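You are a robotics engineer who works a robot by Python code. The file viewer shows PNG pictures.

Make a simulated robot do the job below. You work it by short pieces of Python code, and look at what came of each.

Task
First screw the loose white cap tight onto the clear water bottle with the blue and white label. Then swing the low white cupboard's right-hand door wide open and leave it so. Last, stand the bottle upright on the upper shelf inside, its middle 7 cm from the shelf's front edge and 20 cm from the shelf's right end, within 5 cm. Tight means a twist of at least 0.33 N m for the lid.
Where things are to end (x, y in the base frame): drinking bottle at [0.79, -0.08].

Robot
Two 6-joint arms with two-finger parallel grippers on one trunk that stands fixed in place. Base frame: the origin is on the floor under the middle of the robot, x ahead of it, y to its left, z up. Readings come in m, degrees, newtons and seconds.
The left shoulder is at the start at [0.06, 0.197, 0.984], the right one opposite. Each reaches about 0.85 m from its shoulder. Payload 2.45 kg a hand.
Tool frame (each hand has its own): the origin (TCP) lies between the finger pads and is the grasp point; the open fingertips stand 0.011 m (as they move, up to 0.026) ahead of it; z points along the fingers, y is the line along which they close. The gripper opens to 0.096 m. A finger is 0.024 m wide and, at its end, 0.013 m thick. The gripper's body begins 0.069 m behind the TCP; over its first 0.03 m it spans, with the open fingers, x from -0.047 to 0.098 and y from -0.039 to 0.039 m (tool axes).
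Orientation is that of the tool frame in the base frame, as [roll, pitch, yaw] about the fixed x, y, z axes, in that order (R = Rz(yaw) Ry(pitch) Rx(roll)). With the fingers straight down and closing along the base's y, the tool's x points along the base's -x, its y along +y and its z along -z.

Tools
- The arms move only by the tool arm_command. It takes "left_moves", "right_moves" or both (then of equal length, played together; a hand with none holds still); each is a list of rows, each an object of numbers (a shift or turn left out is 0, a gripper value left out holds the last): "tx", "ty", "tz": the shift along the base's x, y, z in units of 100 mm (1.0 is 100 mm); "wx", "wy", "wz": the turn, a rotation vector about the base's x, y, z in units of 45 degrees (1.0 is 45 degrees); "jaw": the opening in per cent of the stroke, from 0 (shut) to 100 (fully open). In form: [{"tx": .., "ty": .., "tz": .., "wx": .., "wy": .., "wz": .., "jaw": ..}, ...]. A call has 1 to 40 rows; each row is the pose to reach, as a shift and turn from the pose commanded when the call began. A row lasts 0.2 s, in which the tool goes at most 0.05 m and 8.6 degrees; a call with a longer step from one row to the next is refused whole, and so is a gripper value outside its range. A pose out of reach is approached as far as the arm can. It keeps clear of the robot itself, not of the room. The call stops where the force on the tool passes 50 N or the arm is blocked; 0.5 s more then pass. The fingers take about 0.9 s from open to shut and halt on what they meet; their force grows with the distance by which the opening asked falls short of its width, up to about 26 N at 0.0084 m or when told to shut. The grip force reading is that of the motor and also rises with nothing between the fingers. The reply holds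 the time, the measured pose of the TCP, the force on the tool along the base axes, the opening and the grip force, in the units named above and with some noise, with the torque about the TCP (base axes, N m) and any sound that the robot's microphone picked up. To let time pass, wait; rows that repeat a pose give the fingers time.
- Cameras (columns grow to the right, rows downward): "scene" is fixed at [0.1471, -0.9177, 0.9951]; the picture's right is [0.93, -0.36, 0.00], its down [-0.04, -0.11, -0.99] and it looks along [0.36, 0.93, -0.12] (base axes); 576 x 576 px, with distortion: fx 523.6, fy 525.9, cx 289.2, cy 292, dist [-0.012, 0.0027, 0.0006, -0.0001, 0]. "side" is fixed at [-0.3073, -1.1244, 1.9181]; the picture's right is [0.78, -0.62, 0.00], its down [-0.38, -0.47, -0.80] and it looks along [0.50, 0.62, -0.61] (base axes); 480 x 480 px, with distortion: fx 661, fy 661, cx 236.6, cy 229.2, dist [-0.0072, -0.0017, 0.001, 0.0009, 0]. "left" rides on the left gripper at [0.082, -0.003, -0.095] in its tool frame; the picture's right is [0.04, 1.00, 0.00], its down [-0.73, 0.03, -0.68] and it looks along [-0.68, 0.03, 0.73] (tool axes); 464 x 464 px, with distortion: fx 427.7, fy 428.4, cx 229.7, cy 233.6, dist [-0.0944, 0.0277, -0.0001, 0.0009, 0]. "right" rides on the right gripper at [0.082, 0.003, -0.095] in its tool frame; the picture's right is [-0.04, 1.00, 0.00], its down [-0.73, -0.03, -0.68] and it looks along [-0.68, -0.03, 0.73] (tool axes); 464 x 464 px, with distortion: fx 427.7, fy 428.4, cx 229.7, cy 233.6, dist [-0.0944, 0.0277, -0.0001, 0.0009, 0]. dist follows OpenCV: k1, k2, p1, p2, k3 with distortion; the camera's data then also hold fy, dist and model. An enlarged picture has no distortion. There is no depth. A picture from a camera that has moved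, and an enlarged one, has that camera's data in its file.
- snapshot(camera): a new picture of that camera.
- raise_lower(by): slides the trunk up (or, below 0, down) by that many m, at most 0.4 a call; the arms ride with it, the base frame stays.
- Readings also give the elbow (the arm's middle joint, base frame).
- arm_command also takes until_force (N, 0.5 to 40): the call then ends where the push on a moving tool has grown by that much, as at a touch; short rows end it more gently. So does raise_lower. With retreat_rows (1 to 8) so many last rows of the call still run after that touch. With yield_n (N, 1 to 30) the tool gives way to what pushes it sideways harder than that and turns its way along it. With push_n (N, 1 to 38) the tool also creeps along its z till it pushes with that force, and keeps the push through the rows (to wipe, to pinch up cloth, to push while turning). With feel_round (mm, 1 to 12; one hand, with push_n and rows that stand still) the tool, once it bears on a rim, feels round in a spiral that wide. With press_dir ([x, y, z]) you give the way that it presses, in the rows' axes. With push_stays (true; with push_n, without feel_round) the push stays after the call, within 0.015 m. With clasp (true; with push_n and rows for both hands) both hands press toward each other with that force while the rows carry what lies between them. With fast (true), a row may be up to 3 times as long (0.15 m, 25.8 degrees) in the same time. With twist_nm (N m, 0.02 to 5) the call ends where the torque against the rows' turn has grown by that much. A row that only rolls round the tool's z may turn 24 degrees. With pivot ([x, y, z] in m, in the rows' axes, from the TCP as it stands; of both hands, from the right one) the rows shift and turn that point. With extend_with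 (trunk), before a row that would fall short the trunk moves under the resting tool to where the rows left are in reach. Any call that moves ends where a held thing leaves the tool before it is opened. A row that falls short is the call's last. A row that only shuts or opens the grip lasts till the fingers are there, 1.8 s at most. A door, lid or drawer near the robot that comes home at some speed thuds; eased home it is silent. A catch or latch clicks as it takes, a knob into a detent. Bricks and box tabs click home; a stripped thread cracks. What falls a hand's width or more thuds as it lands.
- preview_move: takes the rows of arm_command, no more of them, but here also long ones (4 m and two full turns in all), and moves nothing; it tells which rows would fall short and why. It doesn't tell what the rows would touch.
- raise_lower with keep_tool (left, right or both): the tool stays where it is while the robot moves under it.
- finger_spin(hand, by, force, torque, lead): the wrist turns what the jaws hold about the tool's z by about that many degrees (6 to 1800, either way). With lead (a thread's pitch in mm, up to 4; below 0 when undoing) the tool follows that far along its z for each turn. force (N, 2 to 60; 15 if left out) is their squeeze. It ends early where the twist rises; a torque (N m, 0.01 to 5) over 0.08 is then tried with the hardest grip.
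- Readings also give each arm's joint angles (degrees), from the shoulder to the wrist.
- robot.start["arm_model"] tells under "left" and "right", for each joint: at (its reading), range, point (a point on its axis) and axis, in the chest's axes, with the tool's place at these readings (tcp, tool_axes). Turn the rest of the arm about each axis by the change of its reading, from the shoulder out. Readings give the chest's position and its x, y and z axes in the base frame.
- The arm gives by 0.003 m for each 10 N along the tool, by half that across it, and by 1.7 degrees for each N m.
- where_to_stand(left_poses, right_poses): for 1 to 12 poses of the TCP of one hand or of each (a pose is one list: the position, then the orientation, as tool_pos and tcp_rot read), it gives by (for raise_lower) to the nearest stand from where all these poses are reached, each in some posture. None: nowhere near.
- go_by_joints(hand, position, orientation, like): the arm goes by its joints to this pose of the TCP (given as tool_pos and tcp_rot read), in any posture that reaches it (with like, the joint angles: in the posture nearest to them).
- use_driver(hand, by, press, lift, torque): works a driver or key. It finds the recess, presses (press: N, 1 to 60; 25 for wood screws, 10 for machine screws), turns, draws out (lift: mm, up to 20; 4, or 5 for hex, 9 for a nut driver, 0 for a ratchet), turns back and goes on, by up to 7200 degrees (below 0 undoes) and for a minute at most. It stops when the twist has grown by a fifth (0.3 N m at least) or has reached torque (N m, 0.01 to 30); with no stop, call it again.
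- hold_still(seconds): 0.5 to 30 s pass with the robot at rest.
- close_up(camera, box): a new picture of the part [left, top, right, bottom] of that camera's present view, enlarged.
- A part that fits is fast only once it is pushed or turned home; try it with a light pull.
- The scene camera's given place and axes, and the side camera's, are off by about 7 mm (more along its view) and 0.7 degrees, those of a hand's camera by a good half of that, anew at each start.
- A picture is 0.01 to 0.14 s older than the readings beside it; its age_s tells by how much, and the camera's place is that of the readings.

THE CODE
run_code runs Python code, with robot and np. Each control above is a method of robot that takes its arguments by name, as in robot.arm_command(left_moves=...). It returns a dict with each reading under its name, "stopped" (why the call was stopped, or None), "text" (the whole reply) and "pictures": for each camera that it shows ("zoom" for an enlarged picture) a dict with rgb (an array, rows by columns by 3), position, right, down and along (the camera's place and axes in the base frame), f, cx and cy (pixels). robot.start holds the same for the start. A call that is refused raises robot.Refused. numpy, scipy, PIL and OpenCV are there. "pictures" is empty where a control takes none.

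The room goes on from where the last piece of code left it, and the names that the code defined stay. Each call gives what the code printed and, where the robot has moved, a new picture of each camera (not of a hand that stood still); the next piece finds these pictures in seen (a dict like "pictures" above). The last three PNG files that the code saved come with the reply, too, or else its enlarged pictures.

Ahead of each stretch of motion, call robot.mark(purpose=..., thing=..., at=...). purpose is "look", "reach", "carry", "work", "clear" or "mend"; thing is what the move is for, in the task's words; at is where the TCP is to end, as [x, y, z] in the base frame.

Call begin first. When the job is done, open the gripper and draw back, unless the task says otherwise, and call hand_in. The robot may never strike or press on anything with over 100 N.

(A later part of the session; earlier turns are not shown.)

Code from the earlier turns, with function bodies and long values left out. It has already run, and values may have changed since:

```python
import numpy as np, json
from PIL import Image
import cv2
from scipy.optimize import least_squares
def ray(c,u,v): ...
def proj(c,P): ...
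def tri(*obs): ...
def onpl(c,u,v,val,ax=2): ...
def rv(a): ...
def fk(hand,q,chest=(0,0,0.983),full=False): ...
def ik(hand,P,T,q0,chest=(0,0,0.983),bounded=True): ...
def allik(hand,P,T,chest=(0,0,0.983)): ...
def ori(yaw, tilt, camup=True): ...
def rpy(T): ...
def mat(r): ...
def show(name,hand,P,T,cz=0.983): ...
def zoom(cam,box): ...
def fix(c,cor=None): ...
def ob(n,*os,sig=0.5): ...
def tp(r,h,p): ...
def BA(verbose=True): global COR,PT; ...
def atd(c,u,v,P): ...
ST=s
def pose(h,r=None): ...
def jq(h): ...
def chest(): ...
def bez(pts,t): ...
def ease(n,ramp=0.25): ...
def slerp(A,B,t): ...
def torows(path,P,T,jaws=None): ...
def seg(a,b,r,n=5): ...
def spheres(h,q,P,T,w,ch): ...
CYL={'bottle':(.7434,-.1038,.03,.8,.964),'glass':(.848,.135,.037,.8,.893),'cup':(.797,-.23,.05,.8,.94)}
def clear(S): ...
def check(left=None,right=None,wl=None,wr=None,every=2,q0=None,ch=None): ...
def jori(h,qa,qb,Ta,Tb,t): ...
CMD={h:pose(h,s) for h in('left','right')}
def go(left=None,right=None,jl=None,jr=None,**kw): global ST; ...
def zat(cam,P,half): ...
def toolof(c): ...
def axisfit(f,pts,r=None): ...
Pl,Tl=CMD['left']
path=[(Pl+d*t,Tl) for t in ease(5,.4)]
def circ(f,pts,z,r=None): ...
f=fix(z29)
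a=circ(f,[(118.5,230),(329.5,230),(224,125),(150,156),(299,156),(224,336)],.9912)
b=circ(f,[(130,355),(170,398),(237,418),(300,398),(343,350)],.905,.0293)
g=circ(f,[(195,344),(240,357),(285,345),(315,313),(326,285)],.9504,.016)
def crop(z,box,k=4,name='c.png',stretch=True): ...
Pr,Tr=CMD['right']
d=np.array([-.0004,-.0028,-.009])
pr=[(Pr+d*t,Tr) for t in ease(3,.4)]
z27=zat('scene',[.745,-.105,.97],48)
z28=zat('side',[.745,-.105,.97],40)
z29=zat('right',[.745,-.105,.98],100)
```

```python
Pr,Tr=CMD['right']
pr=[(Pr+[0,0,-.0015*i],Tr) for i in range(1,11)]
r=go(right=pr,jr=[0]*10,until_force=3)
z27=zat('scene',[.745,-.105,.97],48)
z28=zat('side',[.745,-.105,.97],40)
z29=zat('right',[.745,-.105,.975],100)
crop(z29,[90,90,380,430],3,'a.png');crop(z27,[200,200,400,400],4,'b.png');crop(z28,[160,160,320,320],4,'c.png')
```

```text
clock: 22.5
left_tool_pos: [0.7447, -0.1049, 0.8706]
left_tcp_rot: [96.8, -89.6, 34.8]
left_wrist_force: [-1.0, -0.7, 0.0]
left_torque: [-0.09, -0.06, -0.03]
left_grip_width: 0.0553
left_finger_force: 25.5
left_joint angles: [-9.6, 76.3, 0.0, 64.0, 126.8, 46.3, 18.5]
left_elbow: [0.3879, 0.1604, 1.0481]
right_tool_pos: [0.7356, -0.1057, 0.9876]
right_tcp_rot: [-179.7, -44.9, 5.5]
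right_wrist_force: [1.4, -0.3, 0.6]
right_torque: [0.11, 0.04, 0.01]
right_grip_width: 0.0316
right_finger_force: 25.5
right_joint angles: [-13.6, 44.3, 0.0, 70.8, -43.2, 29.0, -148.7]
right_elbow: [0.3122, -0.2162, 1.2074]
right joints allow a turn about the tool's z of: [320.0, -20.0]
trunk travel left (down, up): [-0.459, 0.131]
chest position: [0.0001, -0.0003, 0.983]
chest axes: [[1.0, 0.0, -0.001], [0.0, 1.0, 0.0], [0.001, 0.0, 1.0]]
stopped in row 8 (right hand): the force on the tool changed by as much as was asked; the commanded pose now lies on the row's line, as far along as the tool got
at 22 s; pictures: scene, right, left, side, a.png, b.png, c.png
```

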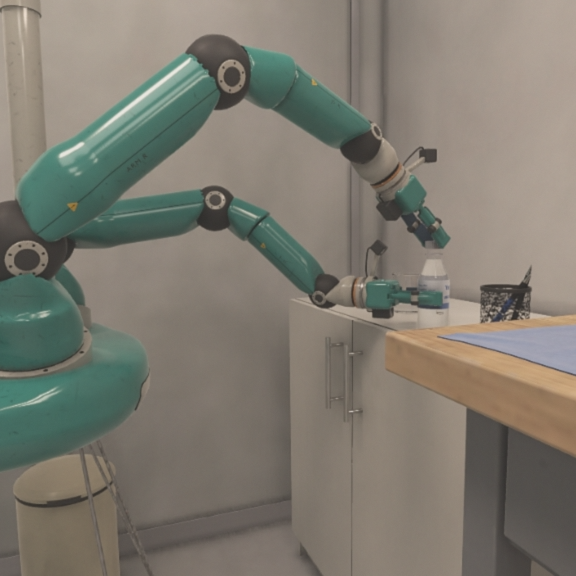

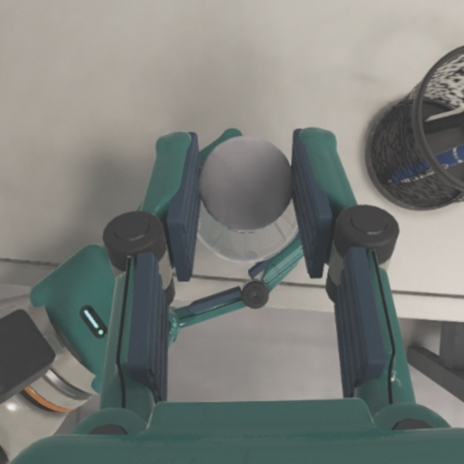

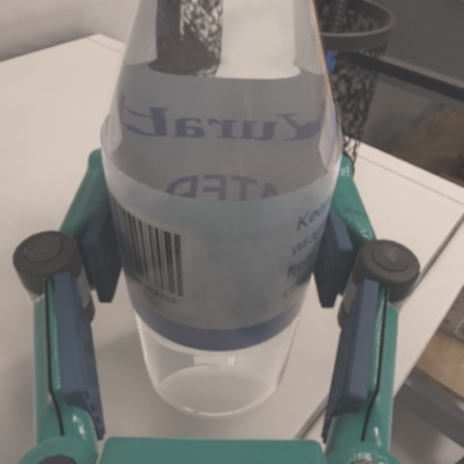

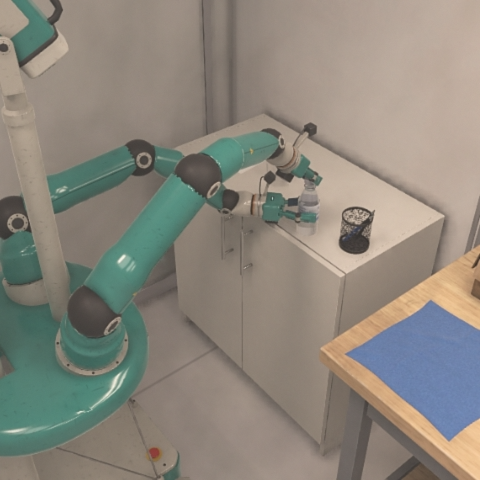

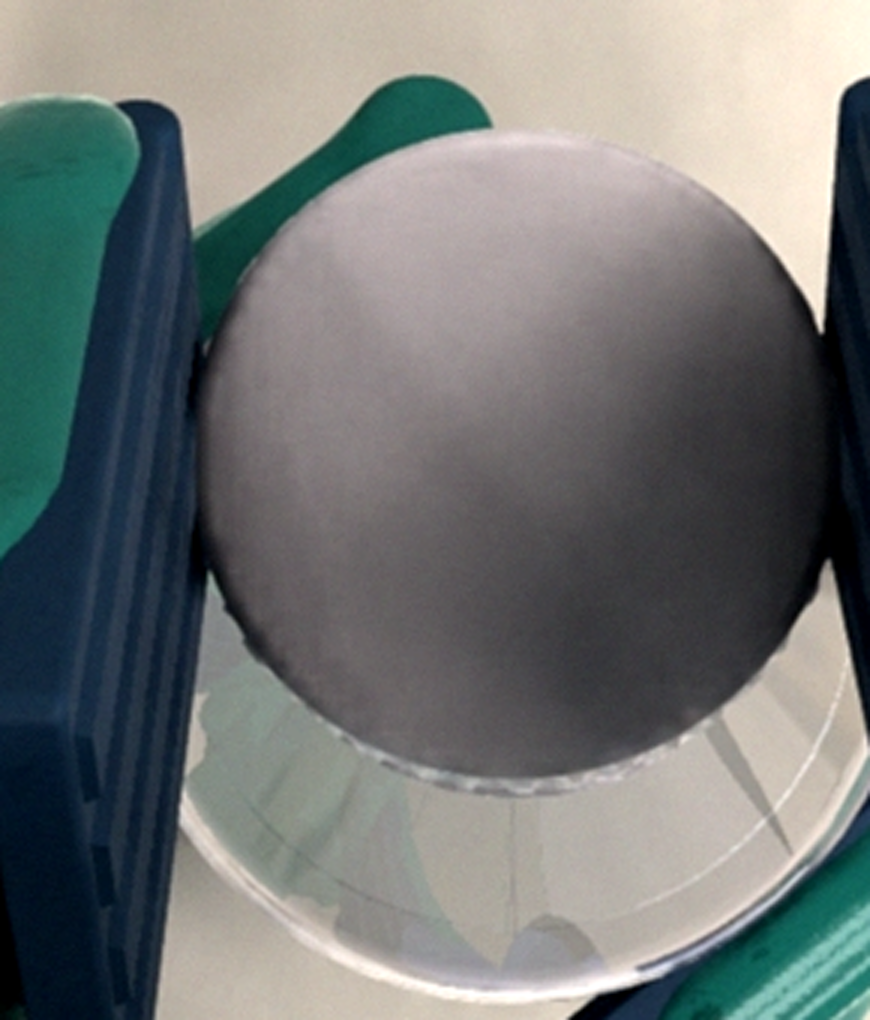

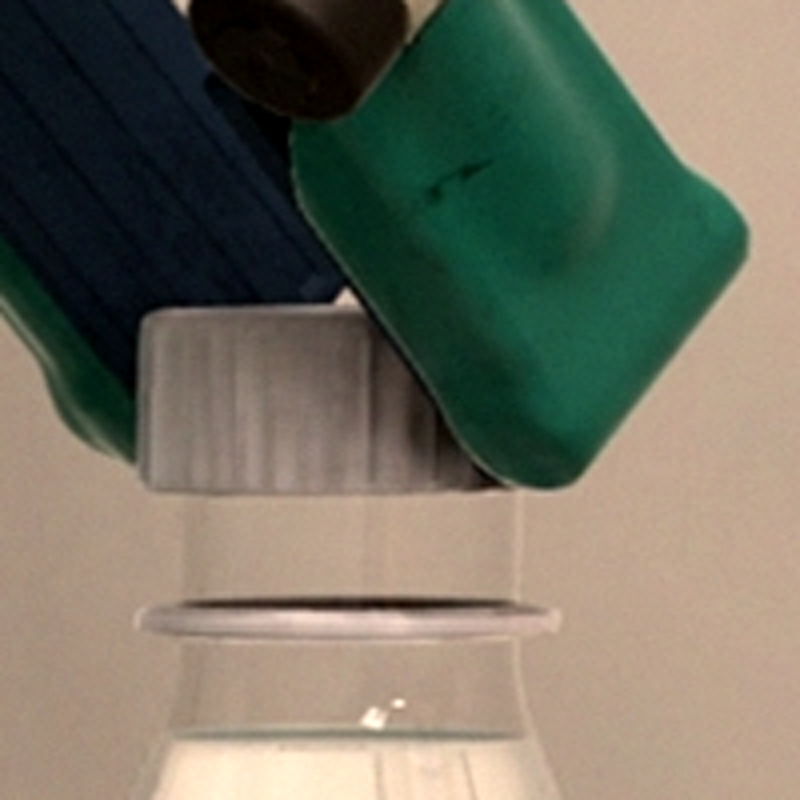

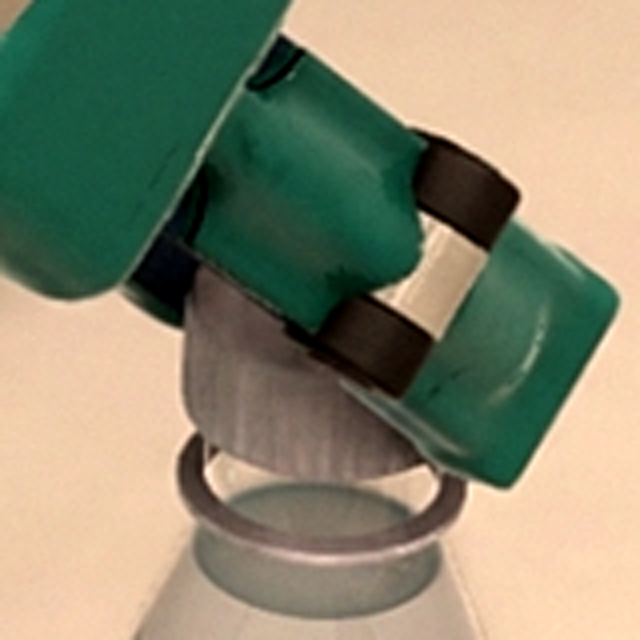

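```python
f=fix(z29);P,T=toolof(z29)
pts=[(90+u/3,90+v/3) for u,v in((198,450),(832,450),(515,128),(515,776),(290,228),(740,228))]
zt=(P+T@[-.011,0,.024])[2]+.012
a=circ(f,pts,zt);print(a,P,T.T@(np.r_[a[:2],zt-.012]-P))
CAPT=T.T@(np.r_[a[:2],zt-.012]-P);CAPT[1]=0
CMD['right']=(Pr+[0,0,-.008],Tr)
Pr,Tr=CMD['right'];C=Pr+Tr@CAPT;print(C)
pr=[(C-rv([0,0,-np.radians(30)*t])@Tr@CAPT,rv([0,0,-np.radians(30)*t])@Tr) for t in ease(7,.3)]
CYL.pop('bottle',None)
check(right=pr);print(robot.preview_move(right_moves=torows(pr,Pr,Tr))['text'])
```

```text
[ 0.745 -0.109  0.015] [ 0.735 -0.111  0.987] [-0.01  -0.     0.025]
[ 0.745 -0.105  0.96 ]
0  r [ 0.735 -0.105  0.985] q[ -14   45   70  -47   30 -144]  cup:0.060 cupboard:0.163 arms:0.037
2  r [ 0.735 -0.104  0.985] q[ -17   47   68  -57   37 -126]  cup:0.062 cupboard:0.163 arms:0.036
4  r [ 0.736 -0.102  0.985] q[ -20   51   63  -62   47 -114]  cup:0.065 cupboard:0.163 arms:0.035
6  r [ 0.736 -0.101  0.985] q[ -21   55   57  -63   53 -110]  cup:0.067 cupboard:0.163 arms:0.031
max step [0.005 5.422 9.548]
every row is in reach
at 22 s; pictures: scene, side
```

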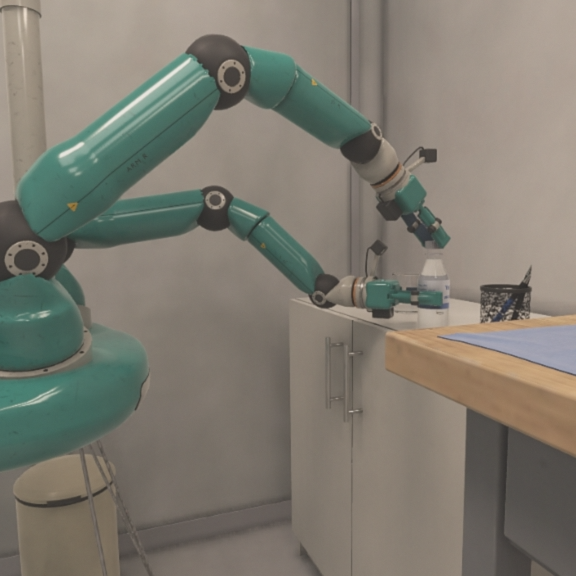

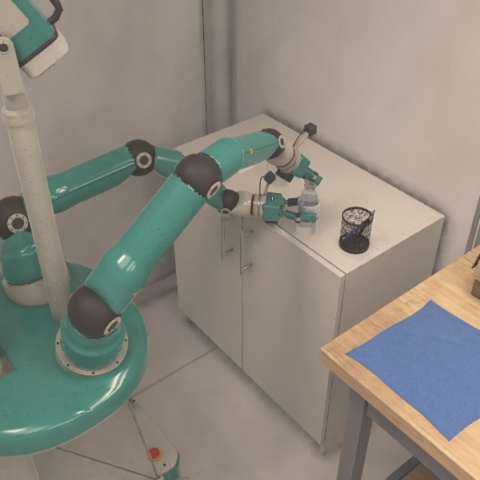

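```python
robot.mark(purpose='work',thing='white cap: start it on the thread',at=pr[-1][0].tolist())
zb=ST['right_tool_pos'][2]
r=go(right=pr,jr=[0]*len(pr),push_n=4,press_dir=[0,0,-1])
z27=zat('scene',[.745,-.105,.97],48)
z28=zat('side',[.745,-.105,.97],40)
crop(z27,[200,200,400,400],4,'b.png');crop(z28,[160,160,320,320],4,'c.png')
```

```text
clock: 24.2
left_tool_pos: [0.7447, -0.1049, 0.8706]
left_tcp_rot: [82.1, -89.5, 49.6]
left_wrist_force: [0.3, -0.7, 0.1]
left_torque: [-0.19, -0.06, -0.06]
left_grip_width: 0.0553
left_finger_force: 25.2
left_joint angles: [-9.6, 76.4, 0.0, 63.9, 126.6, 46.4, 18.8]
left_elbow: [0.3898, 0.1602, 1.0445]
right_tool_pos: [0.7346, -0.1017, 0.9857]
right_tcp_rot: [-179.3, -44.9, -24.3]
right_wrist_force: [-0.4, 0.5, 3.3]
right_torque: [0.22, -0.04, 0.0]
right_grip_width: 0.0316
right_finger_force: 25.9
right_joint angles: [-21.0, 53.4, 0.0, 58.6, -62.4, 52.5, -109.2]
right_elbow: [0.3281, -0.1565, 1.1809]
right joints allow a turn about the tool's z of: [280.0, -60.0]
trunk travel left (down, up): [-0.459, 0.131]
chest position: [-0.0, -0.0002, 0.983]
chest axes: [[1.0, 0.0, -0.0009], [0.0, 1.0, -0.0001], [0.0009, 0.0001, 1.0]]
at 24 s; pictures: scene, right, left, side, b.png, c.png
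```

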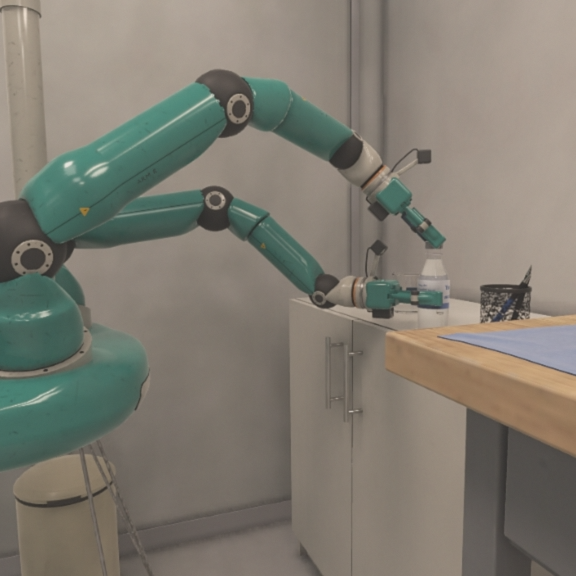

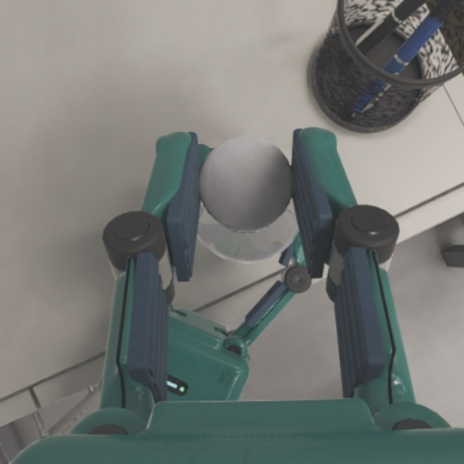

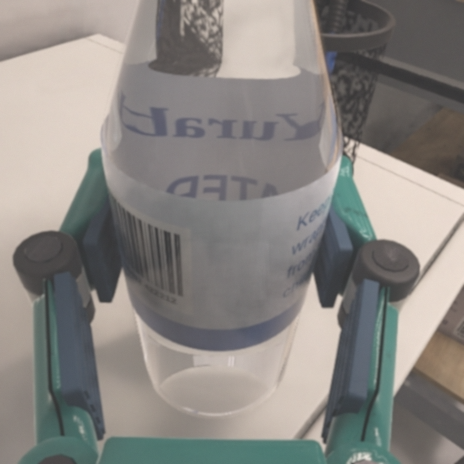

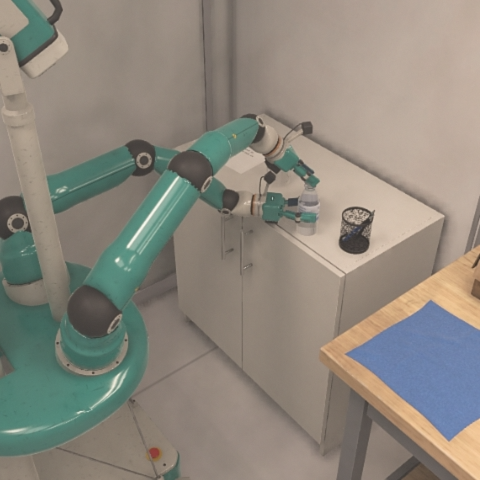

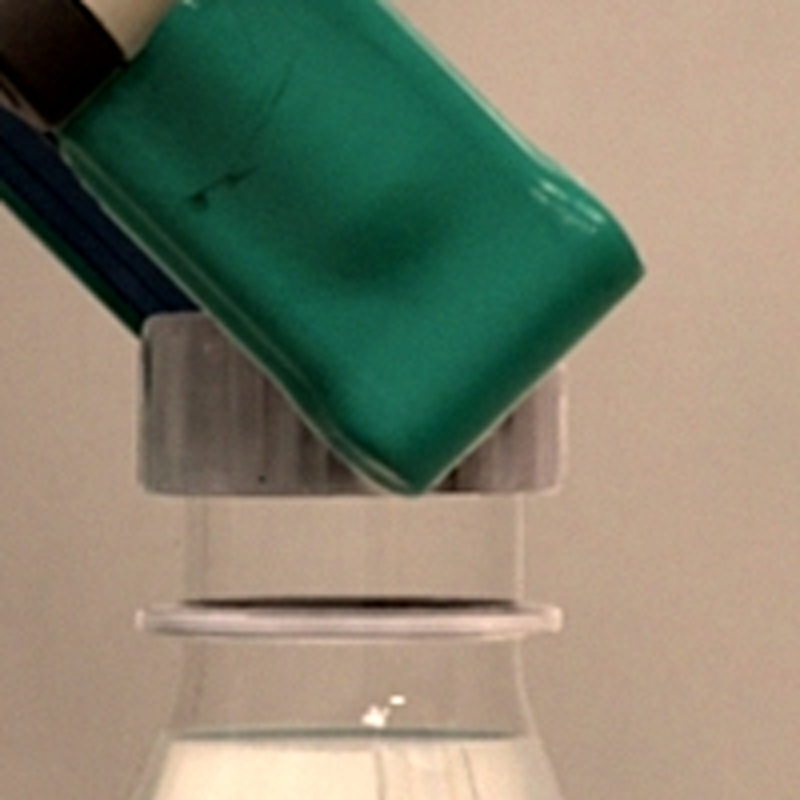

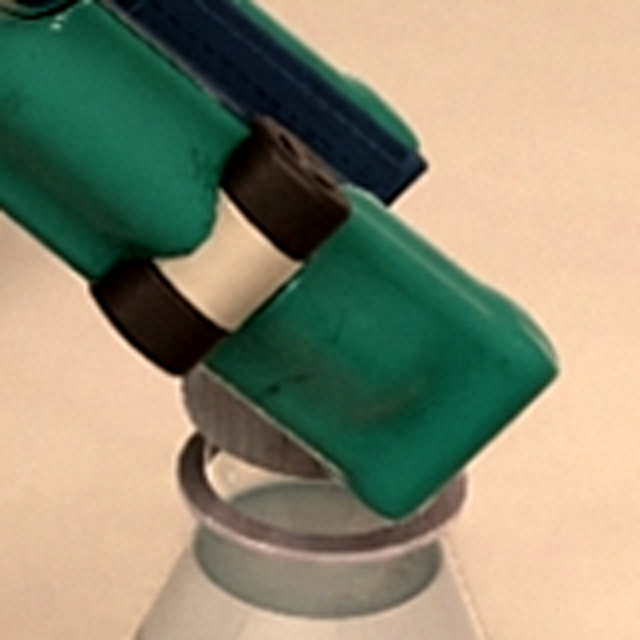

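```python
CMD['right']=(pr[-1][0]+[0,0,-.001],pr[-1][1])
Pr,Tr=CMD['right'];Pl,Tl=CMD['left'];C=Pr+Tr@CAPT+[0,0,.0007]
D=np.array([-.155,0,.015]);Ts=ori(0,0);GR=np.array([0,0,.027])
N=14;E=ease(N,.35)
dl=[bez([[0,0,0],[0,0,.025],D+[.06,0,.005],D],t) for t in E]
pathL=[(Pl,Tl)]+[(Pl+d,Tl) for d in dl]
pathR=[(Pr,Tr)]
for t,d in zip(E,dl):
    T=slerp(Tr,Ts,t);pathR.append((C+d-T@(CAPT*(1-t)+GR*t)+[0,0,.008*np.sin(np.pi*t)],T))
q=check(pathL,pathR,wr=.055)
print(robot.preview_move(left_moves=torows(pathL,Pl,Tl),right_moves=torows(pathR,Pr,Tr))['text'])
check(right=[(pathR[-1][0],rv([0,0,-np.radians(a)])@Ts) for a in range(20,321,20)],q0=q,wr=.032,every=3)
```

```text
0  l [ 0.745 -0.105  0.869] q[ -9  77  63 127  46  19]  cupboard:0.020 cup:0.052 r [ 0.736 -0.101  0.984] q[ -21   55   57  -63   53 -109]  cup:0.061 cupboard:0.162 arms:0.033
2  l [ 0.744 -0.105  0.874] q[-10  76  64 127  46  18]  cupboard:0.024 cup:0.053 r [ 0.736 -0.101  0.99 ] q[ -21   55   54  -57   55 -116]  cup:0.064 cupboard:0.167 arms:0.039
4  l [ 0.733 -0.105  0.882] q[-10  74  69 129  47  16]  cupboard:0.033 cup:0.059 r [ 0.726 -0.101  1.002] q[ -20   56   46  -46   62 -131]  cup:0.074 cupboard:0.178 arms:0.045
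6  l [ 0.707 -0.105  0.887] q[-11  70  78 134  50  10]  cupboard:0.045 cup:0.078 r [ 0.702 -0.102  1.011] q[ -20   55   42  -37   70 -142]  cup:0.091 cupboard:0.185 arms:0.049
8  l [ 0.671 -0.105  0.889] q[-12  66  89 138  55   3]  cupboard:0.066 handles:0.100 r [ 0.668 -0.103  1.013] q[ -19   52   43  -30   77 -150]  cup:0.113 cupboard:0.186 arms:0.047
10  l [ 0.632 -0.105  0.887] q[-13  63  99 142  61  -3]  cupboard:0.074 handles:0.116 r [ 0.63  -0.104  1.009] q[ -19   49   48  -24   82 -155]  cup:0.139 cupboard:0.187 arms:0.044
12  l [ 0.601 -0.105  0.885] q[-14  61 107 145  65  -7]  cupboard:0.082 handles:0.129 r [ 0.601 -0.104  1.004] q[ -18   48   51  -20   86 -159]  cup:0.161 cupboard:0.193 arms:0.042
14  l [ 0.59  -0.105  0.884] q[-14  61 109 146  67  -8]  cupboard:0.087 handles:0.135 r [ 0.59  -0.105  1.002] q[ -18   47   52  -19   88 -160]  cup:0.169 cupboard:0.196 arms:0.041
max step [0.02  4.845 7.344]
every row is in reach
0  r [ 0.59  -0.105  1.002] q[ -18   47   52  -19   88 -140]  cup:0.170 cupboard:0.192 arms:0.054
3  r [ 0.59  -0.105  1.002] q[-18  47  52 -19  88 -80]  cup:0.168 cupboard:0.187 arms:0.053
6  r [ 0.59  -0.105  1.002] q[-18  47  52 -19  88 -20]  cup:0.163 cupboard:0.190 arms:0.040
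9  r [ 0.59  -0.105  1.002] q[-18  47  52 -19  88  40]  cup:0.181 cupboard:0.192 arms:0.054
12  r [ 0.59  -0.105  1.002] q[-18  47  52 -19  88 100]  cup:0.168 cupboard:0.187 arms:0.053
15  r [ 0.59  -0.105  1.002] q[-18  47  52 -19  88 160]  cup:0.163 cupboard:0.190 arms:0.040
max step [ 0.    20.    20.003]
at 24 s; pictures: scene, side
```

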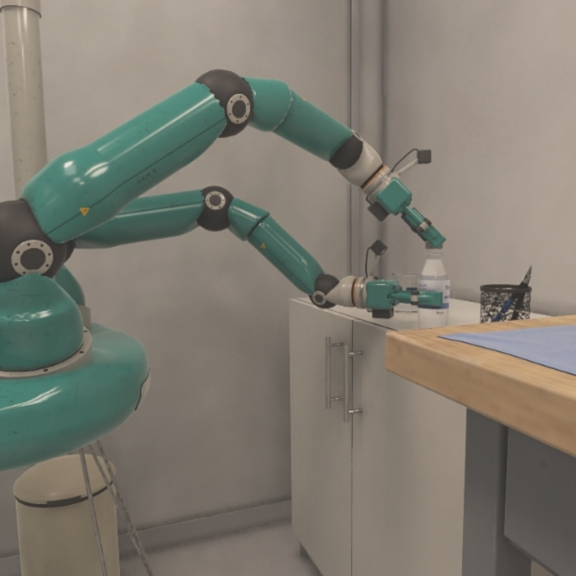

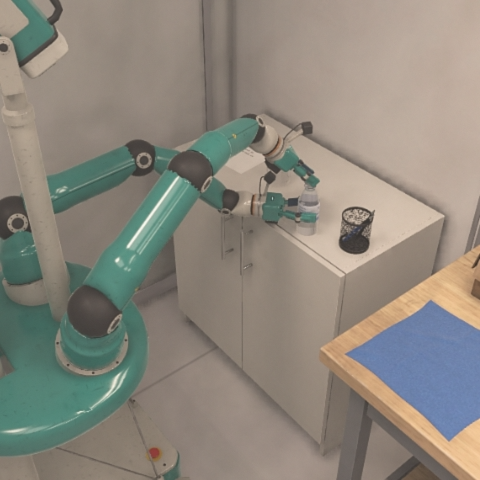

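```python
robot.mark(purpose='carry',thing='water bottle, nearer so the cap can be screwed from above',at=pathL[-1][0].tolist())
r=go(left=pathL,right=pathR,jl=[45]*len(pathL),jr=[55]*len(pathR))
C=C+D
z30=zat('scene',C,48)
z31=zat('side',C,40)
z32=zat('right',C+[0,0,.01],110)
```

```text
clock: 28.0
left_tool_pos: [0.5889, -0.1049, 0.8851]
left_tcp_rot: [121.7, -89.6, 10.1]
left_wrist_force: [-0.6, -0.3, -3.6]
left_torque: [0.01, -0.01, 0.02]
left_grip_width: 0.0553
left_finger_force: 25.1
left_joint angles: [-14.1, 59.9, 0.0, 110.0, 145.8, 66.6, -7.6]
left_elbow: [0.3568, 0.1742, 1.1395]
right_tool_pos: [0.5905, -0.1063, 1.0022]
right_tcp_rot: [-179.8, 0.0, 0.1]
right_wrist_force: [0.3, 0.2, -0.7]
right_torque: [-0.01, -0.01, 0.01]
right_grip_width: 0.053
right_finger_force: 0.1
right_joint angles: [-17.7, 46.7, 0.0, 52.0, -19.0, 87.7, -160.6]
right_elbow: [0.3142, -0.1878, 1.2019]
left joints allow a turn about the tool's z of: [160.0, -180.0]
right joints allow a turn about the tool's z of: [330.0, -10.0]
trunk travel left (down, up): [-0.459, 0.131]
chest position: [-0.0001, -0.0005, 0.983]
chest axes: [[1.0, 0.0, -0.0009], [0.0, 1.0, 0.0002], [0.0009, -0.0002, 1.0]]
at 28 s; pictures: scene, right, left, side, 088_zoom.png, 090_zoom.png, 092_zoom.png
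```

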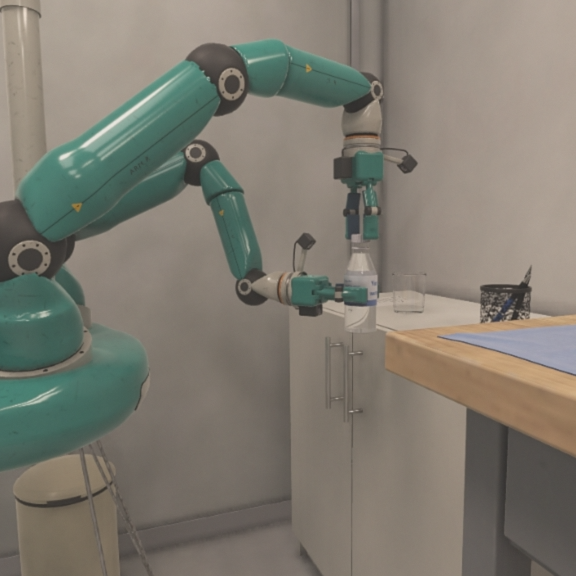

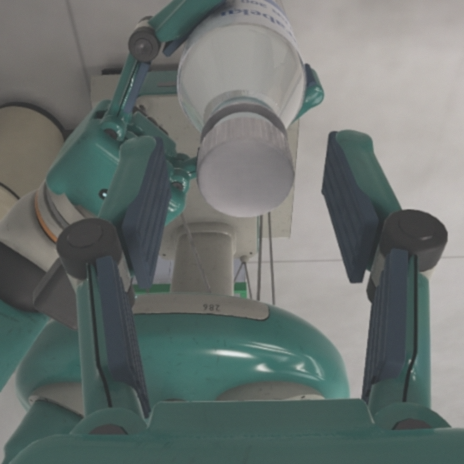

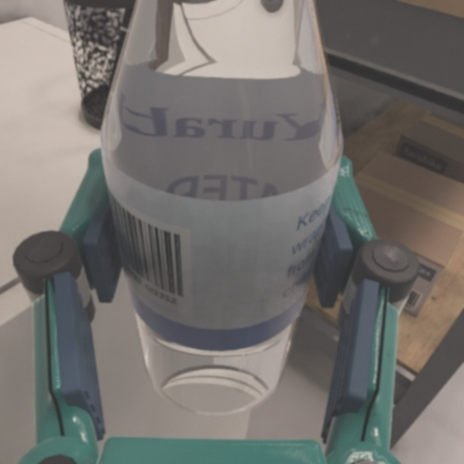

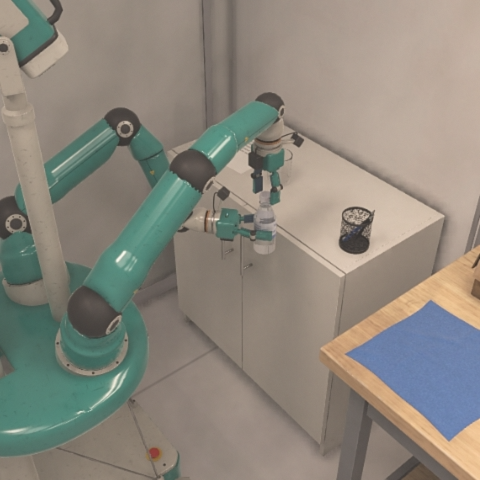

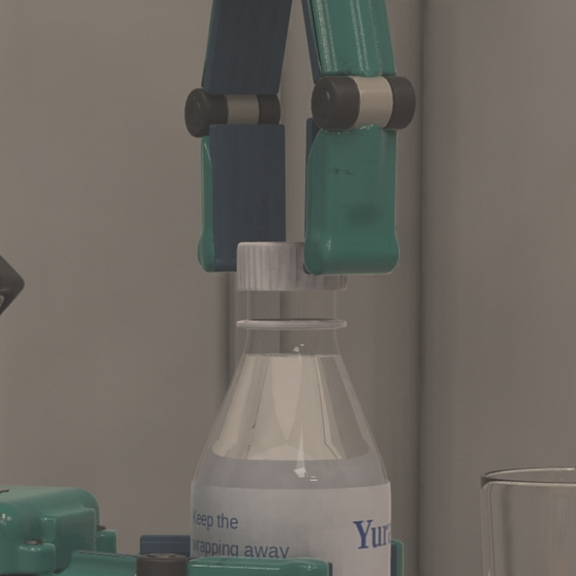

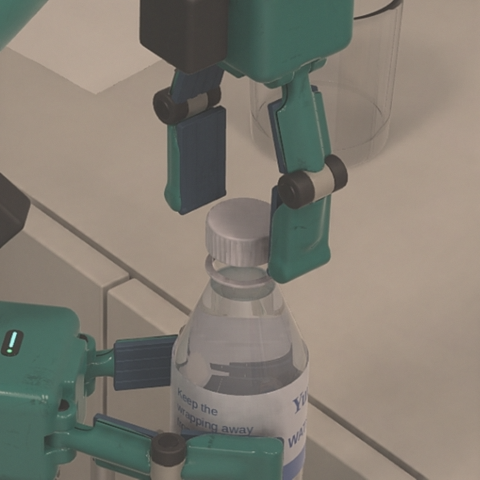

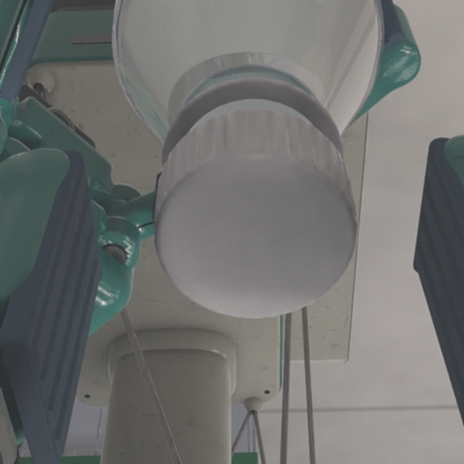

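```python
f=fix(z32);P,T=toolof(z32)
for y,u,v in((-.0265,83,153),(-.0265,100,277),(.0265,431,140),(.0265,414,268)):
    o,d=ray(f,u,v);o=T.T@(o-P);d=T.T@d;print((o+d*(y-o[1])/d[1])*1000)
for zz in(.0145,.0155,.0165):
    a=circ(f,[(156,232),(358,232),(256,318),(256,153),(186,293),(327,291)],(P+T@[0,0,zz])[2]);print(zz,a[2],T.T@(np.r_[a[:2],P[2]-zz]-P)*1000)
fs=fix(z30);P,T=pose('right')
kn=[proj(fs,P+T@[x,y,-.02]) for x,y in((-.0135,-.0265-.0135),(.0135,.0265+.0135))];ax=proj(fs,P+T@[0,0,.02]);print(kn,ax,ax[0]-(kn[0][0]+kn[1][0])/2+300.3)
```

```text
[ 11.898 -26.5    22.858]
[ -9.484 -26.5    19.428]
[11.622 26.5   23.454]
[-12.987  26.5    23.681]
0.0145 0.01540468112902673 [ 0.376 -0.337 14.499]
0.0155 0.015543237964055509 [-0.349 -0.328 15.499]
0.0165 0.01568179479908838 [-1.075 -0.319 16.498]
[array([188.853, 129.132]), array([404.535, 121.087])] [291.844 263.288] 295.45012326936524
at 28 s; pictures: none, as the robot has not moved
```

```python
Pr,Tr=CMD['right'];Pn=Pr+[-.0008,.0004,-.0015]
robot.mark(purpose='work',thing='white cap: screw it on clockwise',at=Pn.tolist())
r=go(right=[(Pn,Tr)]*2,jr=[42,0])
def brief(r):
    for k in('right_tool_pos','right_tcp_rot','right_wrist_force','right_torque','right_grip_width','right_joint angles','left_wrist_force','left_torque','stopped'):print(k,r.get(k))
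def spin(deg,n,jaw=0,**kw):
    global ST
    ST=robot.arm_command(right_moves=[dict(wz=float(-deg*t/45),jaw=jaw) for t in ease(n,min(.3,2/n))],**kw);CMD['right']=pose('right');print(ST['text'])
spin(322,22,push_n=3,twist_nm=.15)
z30=zat('scene',C,48)
z32=zat('right',C+[0,0,.01],110)
```

```text
clock: 29.1
left_tool_pos: [0.5888, -0.1045, 0.8846]
left_tcp_rot: [129.7, -89.7, 1.9]
left_wrist_force: [-0.4, 0.3, -4.1]
left_torque: [0.07, -0.02, -0.02]
left_grip_width: 0.0553
left_finger_force: 25.4
left_joint angles: [-14.1, 59.9, 0.0, 110.1, 145.7, 66.6, -7.6]
left_elbow: [0.3568, 0.1742, 1.1395]
right_tool_pos: [0.5885, -0.1056, 1.0008]
right_tcp_rot: [-179.9, 0.1, 0.1]
right_wrist_force: [0.2, 0.8, 0.9]
right_torque: [-0.06, -0.03, 0.02]
right_grip_width: 0.0316
right_finger_force: 26.1
right_joint angles: [-17.7, 46.5, 0.0, 52.7, -19.0, 87.4, -160.4]
right_elbow: [0.3167, -0.19, 1.2035]
right joints allow a turn about the tool's z of: [330.0, -10.0]
trunk travel left (down, up): [-0.459, 0.131]
chest position: [0.0012, -0.0002, 0.9828]
chest axes: [[1.0, 0.0, -0.0011], [0.0, 1.0, 0.0], [0.0011, 0.0, 1.0]]
clock: 33.9
left_tool_pos: [0.5882, -0.1059, 0.8846]
left_tcp_rot: [119.4, -89.5, 12.2]
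left_wrist_force: [0.0, 0.5, -4.1]
left_torque: [0.02, 0.04, -0.03]
left_grip_width: 0.0553
left_finger_force: 25.4
left_joint angles: [-14.0, 60.0, 0.0, 110.0, 145.7, 66.6, -7.5]
left_elbow: [0.3568, 0.1742, 1.1395]
right_tool_pos: [0.5901, -0.1059, 0.9974]
right_tcp_rot: [-179.8, 0.1, 38.0]
right_wrist_force: [-0.5, 0.4, 2.1]
right_torque: [-0.02, -0.03, 0.04]
right_grip_width: 0.0316
right_finger_force: 25.4
right_joint angles: [-17.6, 46.6, 0.0, 53.2, -19.0, 86.8, 161.8]
right_elbow: [0.3144, -0.1912, 1.2031]
right joints allow a turn about the tool's z of: [10.0, -330.0]
trunk travel left (down, up): [-0.459, 0.131]
chest position: [0.0011, -0.0002, 0.9828]
chest axes: [[1.0, 0.0, -0.001], [0.0, 1.0, 0.0], [0.001, 0.0, 1.0]]
at 34 s; pictures: scene, right, side, 097_zoom.png, 099_zoom.png
```

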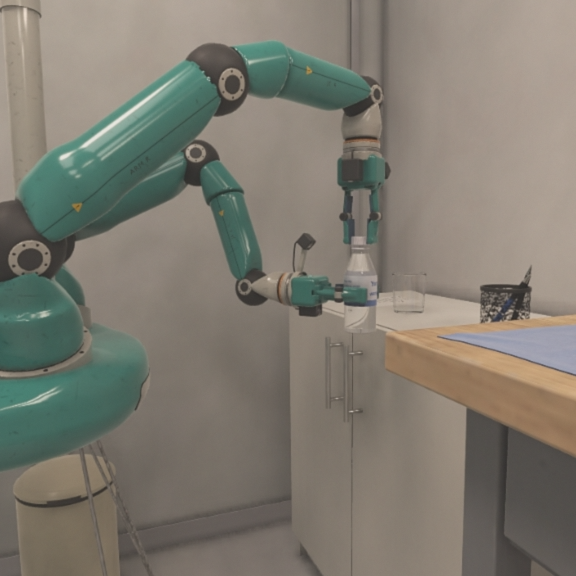

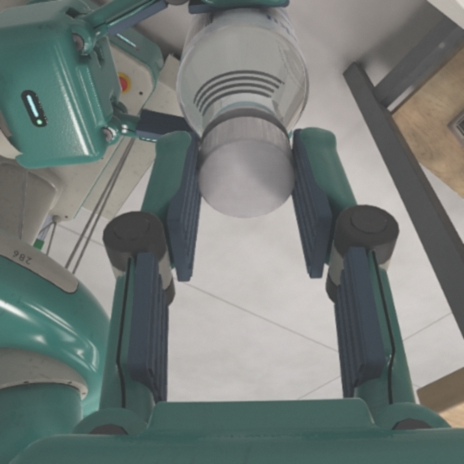

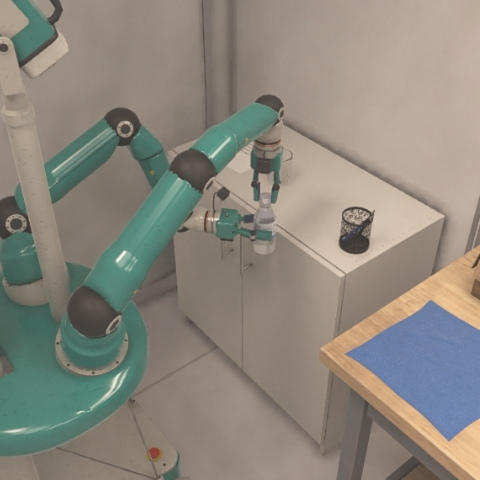

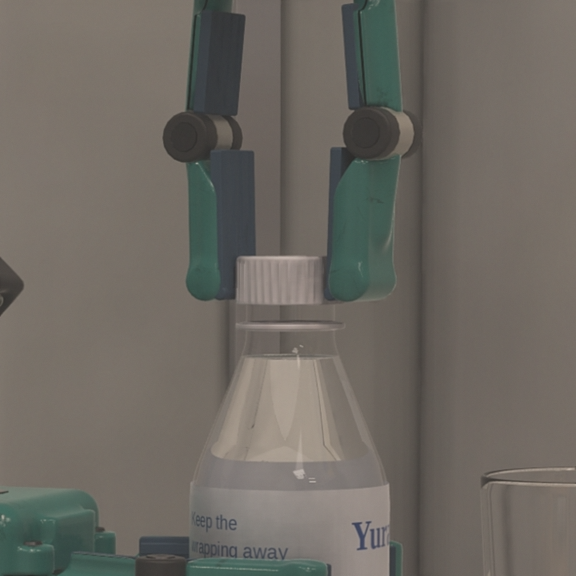

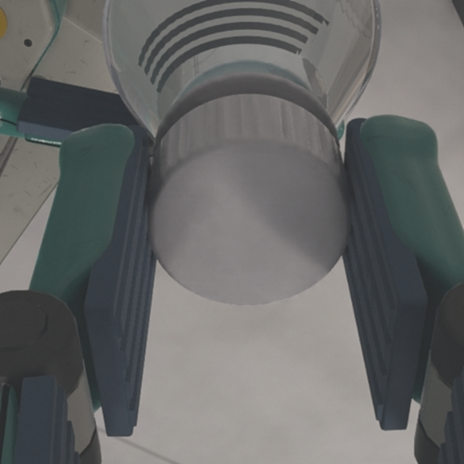

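```python
rows=[dict(jaw=46)]+[dict(wz=float(324*t/45),tz=float(.01*min(1,3*t)),jaw=46) for t in ease(16,.15)]
rows.append(dict(rows[-1],jaw=0))
ST=robot.arm_command(right_moves=rows);brief(ST)
spin(326,25,push_n=3,twist_nm=.15)
z30=zat('scene',C,48)
z32=zat('right',C+[0,0,.01],110)
```

```text
right_tool_pos [0.5898, -0.1063, 0.9976]
right_tcp_rot [-179.8, 0.0, 2.3]
right_wrist_force [-0.9, 0.5, 0.6]
right_torque [0.03, -0.02, -0.02]
right_grip_width 0.0308
right_joint angles [-17.5, 46.3, 0.0, 53.7, -18.9, 86.4, -162.5]
left_wrist_force [0.3, -0.7, -4.9]
left_torque [0.05, 0.04, 0.0]
stopped None
clock: 42.4
left_tool_pos: [0.588, -0.1062, 0.8849]
left_tcp_rot: [154.4, -89.6, -22.3]
left_wrist_force: [-0.9, -1.2, -4.3]
left_torque: [0.01, -0.02, 0.33]
left_grip_width: 0.0553
left_finger_force: 24.9
left_joint angles: [-14.2, 59.9, 0.0, 110.1, 146.1, 66.7, -7.9]
left_elbow: [0.3581, 0.1731, 1.1375]
right_tool_pos: [0.5891, -0.1063, 0.9949]
right_tcp_rot: [180.0, 0.0, -170.1]
right_wrist_force: [0.4, 1.2, 0.0]
right_torque: [0.06, -0.05, -0.33]
right_grip_width: 0.0308
right_finger_force: 25.9
right_joint angles: [-17.5, 46.4, 0.0, 54.0, -19.1, 86.1, 10.0]
right_elbow: [0.3123, -0.1914, 1.206]
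right joints allow a turn about the tool's z of: [160.0, -180.0]
trunk travel left (down, up): [-0.459, 0.131]
chest position: [0.001, -0.0004, 0.9828]
chest axes: [[1.0, 0.0, -0.0009], [0.0, 1.0, 0.0002], [0.0009, -0.0002, 1.0]]
stopped in row 15 (right hand): the torque grew by the amount asked; the commanded pose is now the measured one
at 42 s; pictures: scene, right, left, side, 104_zoom.png, 106_zoom.png
```

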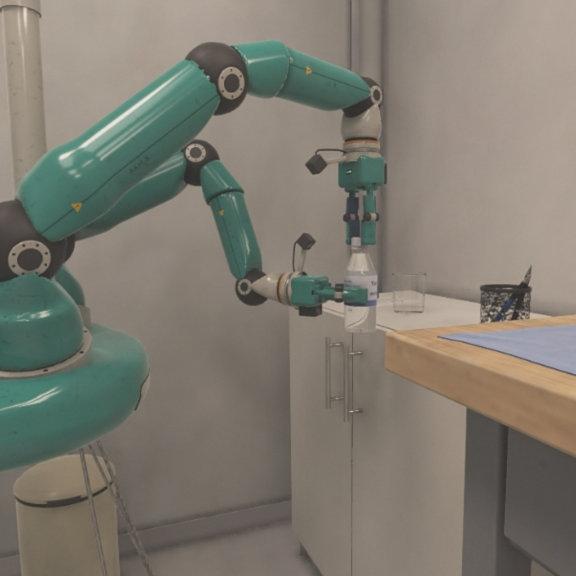

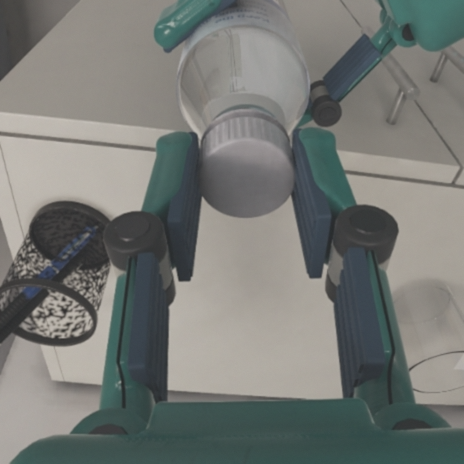

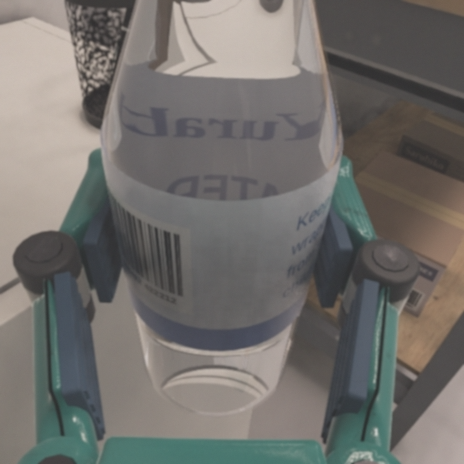

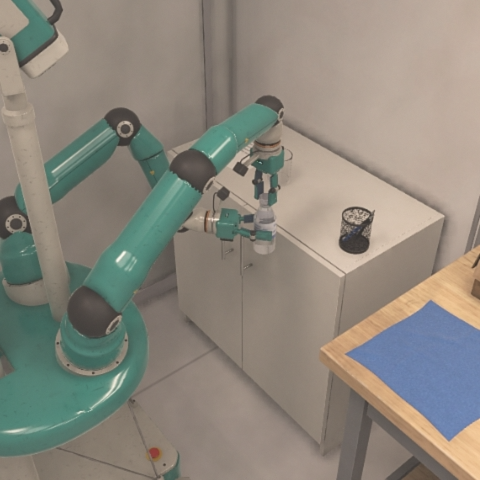

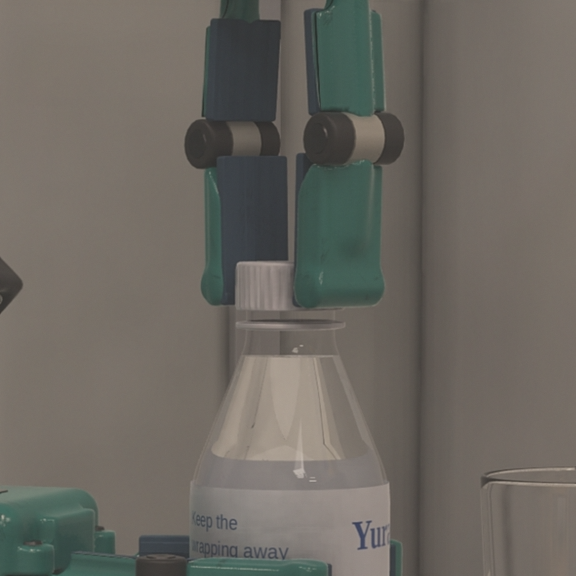

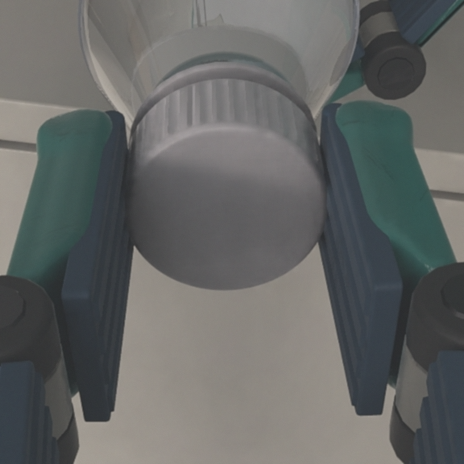

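```python
za=zoom('right',[190,110,310,230]);zla=zoom('left',[100,190,250,340])
robot.mark(purpose='work',thing='white cap: tighten it',at=ST['right_tool_pos'])
ST=robot.arm_command(right_moves=[dict(wz=-2.0*i/45,jaw=0) for i in range(1,11)],twist_nm=.13);print(ST['text']);CMD['right']=pose('right')
zb=zoom('right',[190,110,310,230]);zlb=zoom('left',[100,190,250,340])
Image.fromarray(np.vstack([np.hstack([za['rgb'],zb['rgb']]),np.hstack([zla['rgb'],zlb['rgb']])])).save('a.png')
```

```text
clock: 43.5
left_tool_pos: [0.5898, -0.1053, 0.885]
left_tcp_rot: [174.0, -89.7, -42.5]
left_wrist_force: [-0.8, 0.5, -3.8]
left_torque: [0.02, -0.03, 0.0]
left_grip_width: 0.0553
left_finger_force: 25.3
left_joint angles: [-14.0, 60.0, 0.0, 109.9, 145.4, 66.6, -7.7]
left_elbow: [0.361, 0.1737, 1.1391]
right_tool_pos: [0.5888, -0.1065, 0.9949]
right_tcp_rot: [180.0, -0.3, -172.4]
right_wrist_force: [0.6, 0.4, 0.7]
right_torque: [0.0, 0.0, 0.02]
right_grip_width: 0.0308
right_finger_force: 26.0
right_joint angles: [-17.5, 46.5, 0.0, 53.7, -19.2, 86.5, 12.3]
right_elbow: [0.3157, -0.1919, 1.2053]
right joints allow a turn about the tool's z of: [160.0, -180.0]
trunk travel left (down, up): [-0.459, 0.131]
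chest position: [0.0011, -0.0003, 0.9828]
chest axes: [[1.0, 0.0, -0.001], [0.0, 1.0, 0.0001], [0.001, -0.0001, 1.0]]
stopped in row 4 (right hand): the torque grew by the amount asked; the commanded pose is now the measured one
at 44 s; pictures: scene, left, side, a.png
```

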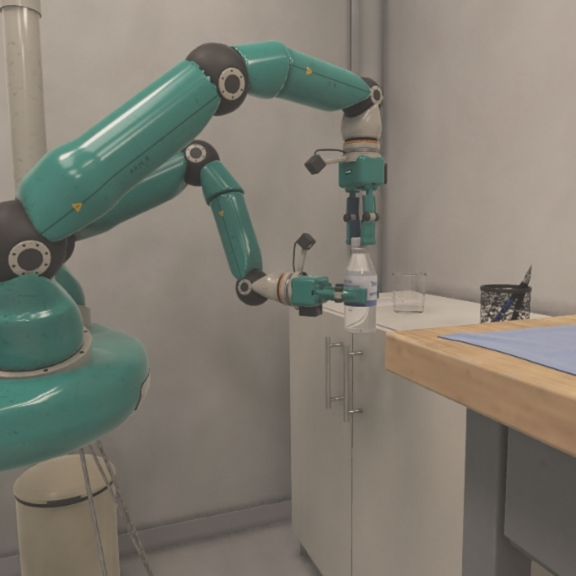

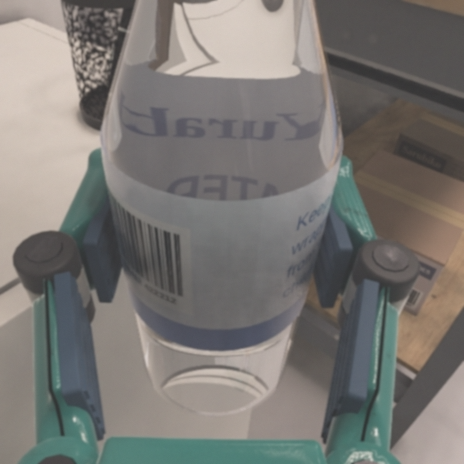

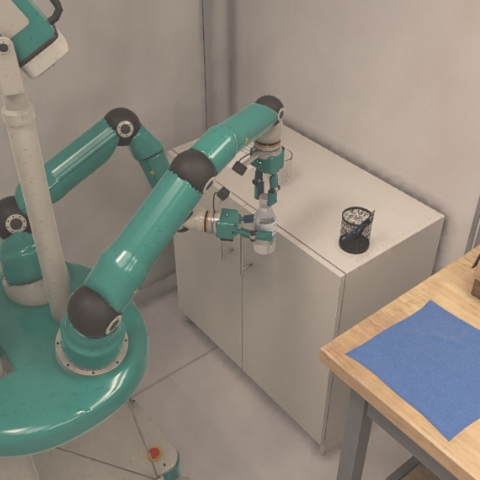

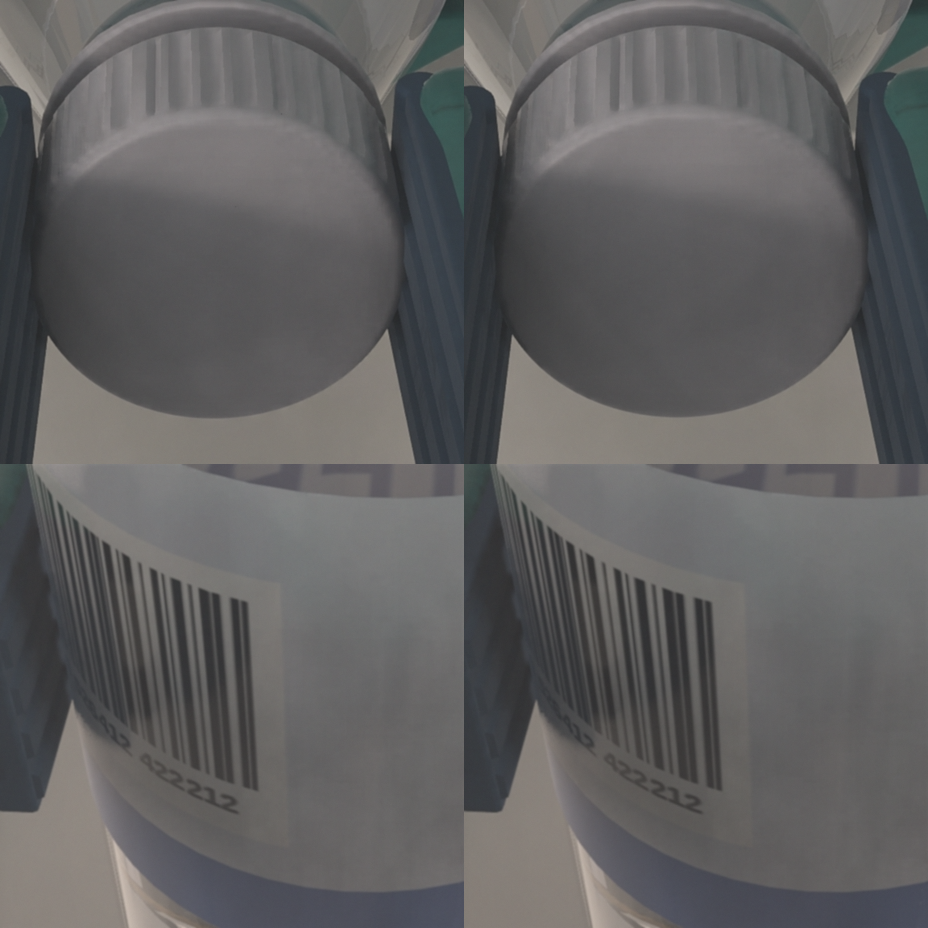

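```python
ST=robot.arm_command(right_moves=[dict(wz=-1.5*i/45,jaw=0) for i in range(1,31)],twist_nm=.46);print(ST['text']);CMD['right']=pose('right')
zc=zoom('right',[190,110,310,230]);zlc=zoom('left',[100,190,250,340])
Image.fromarray(np.vstack([np.hstack([zb['rgb'],zc['rgb']]),np.hstack([zlb['rgb'],zlc['rgb']])])).save('a.png')
```

```text
clock: 46.6
left_tool_pos: [0.5874, -0.1052, 0.8843]
left_tcp_rot: [144.7, -89.5, -14.2]
left_wrist_force: [1.0, 0.4, -1.7]
left_torque: [-0.05, 0.0, -0.26]
left_grip_width: 0.0553
left_finger_force: 25.1
left_joint angles: [-13.6, 59.8, 0.0, 109.7, 143.8, 66.0, -6.8]
left_elbow: [0.3602, 0.1736, 1.1391]
right_tool_pos: [0.5884, -0.1058, 0.9962]
right_tcp_rot: [-179.9, -0.4, 179.8]
right_wrist_force: [1.3, 0.6, 0.0]
right_torque: [0.02, -0.02, 0.27]
right_grip_width: 0.0306
right_finger_force: 26.2
right_joint angles: [-17.5, 46.6, 0.0, 53.6, -19.1, 86.7, 20.0]
right_elbow: [0.3157, -0.1919, 1.2053]
right joints allow a turn about the tool's z of: [150.0, -190.0]
trunk travel left (down, up): [-0.459, 0.131]
chest position: [0.0011, -0.0002, 0.9828]
chest axes: [[1.0, 0.0, -0.0011], [0.0, 1.0, 0.0], [0.0011, 0.0, 1.0]]
stopped in row 7 (right hand): the torque grew by the amount asked; the commanded pose is now the measured one
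at 47 s; pictures: scene, right, left, side, a.png
```

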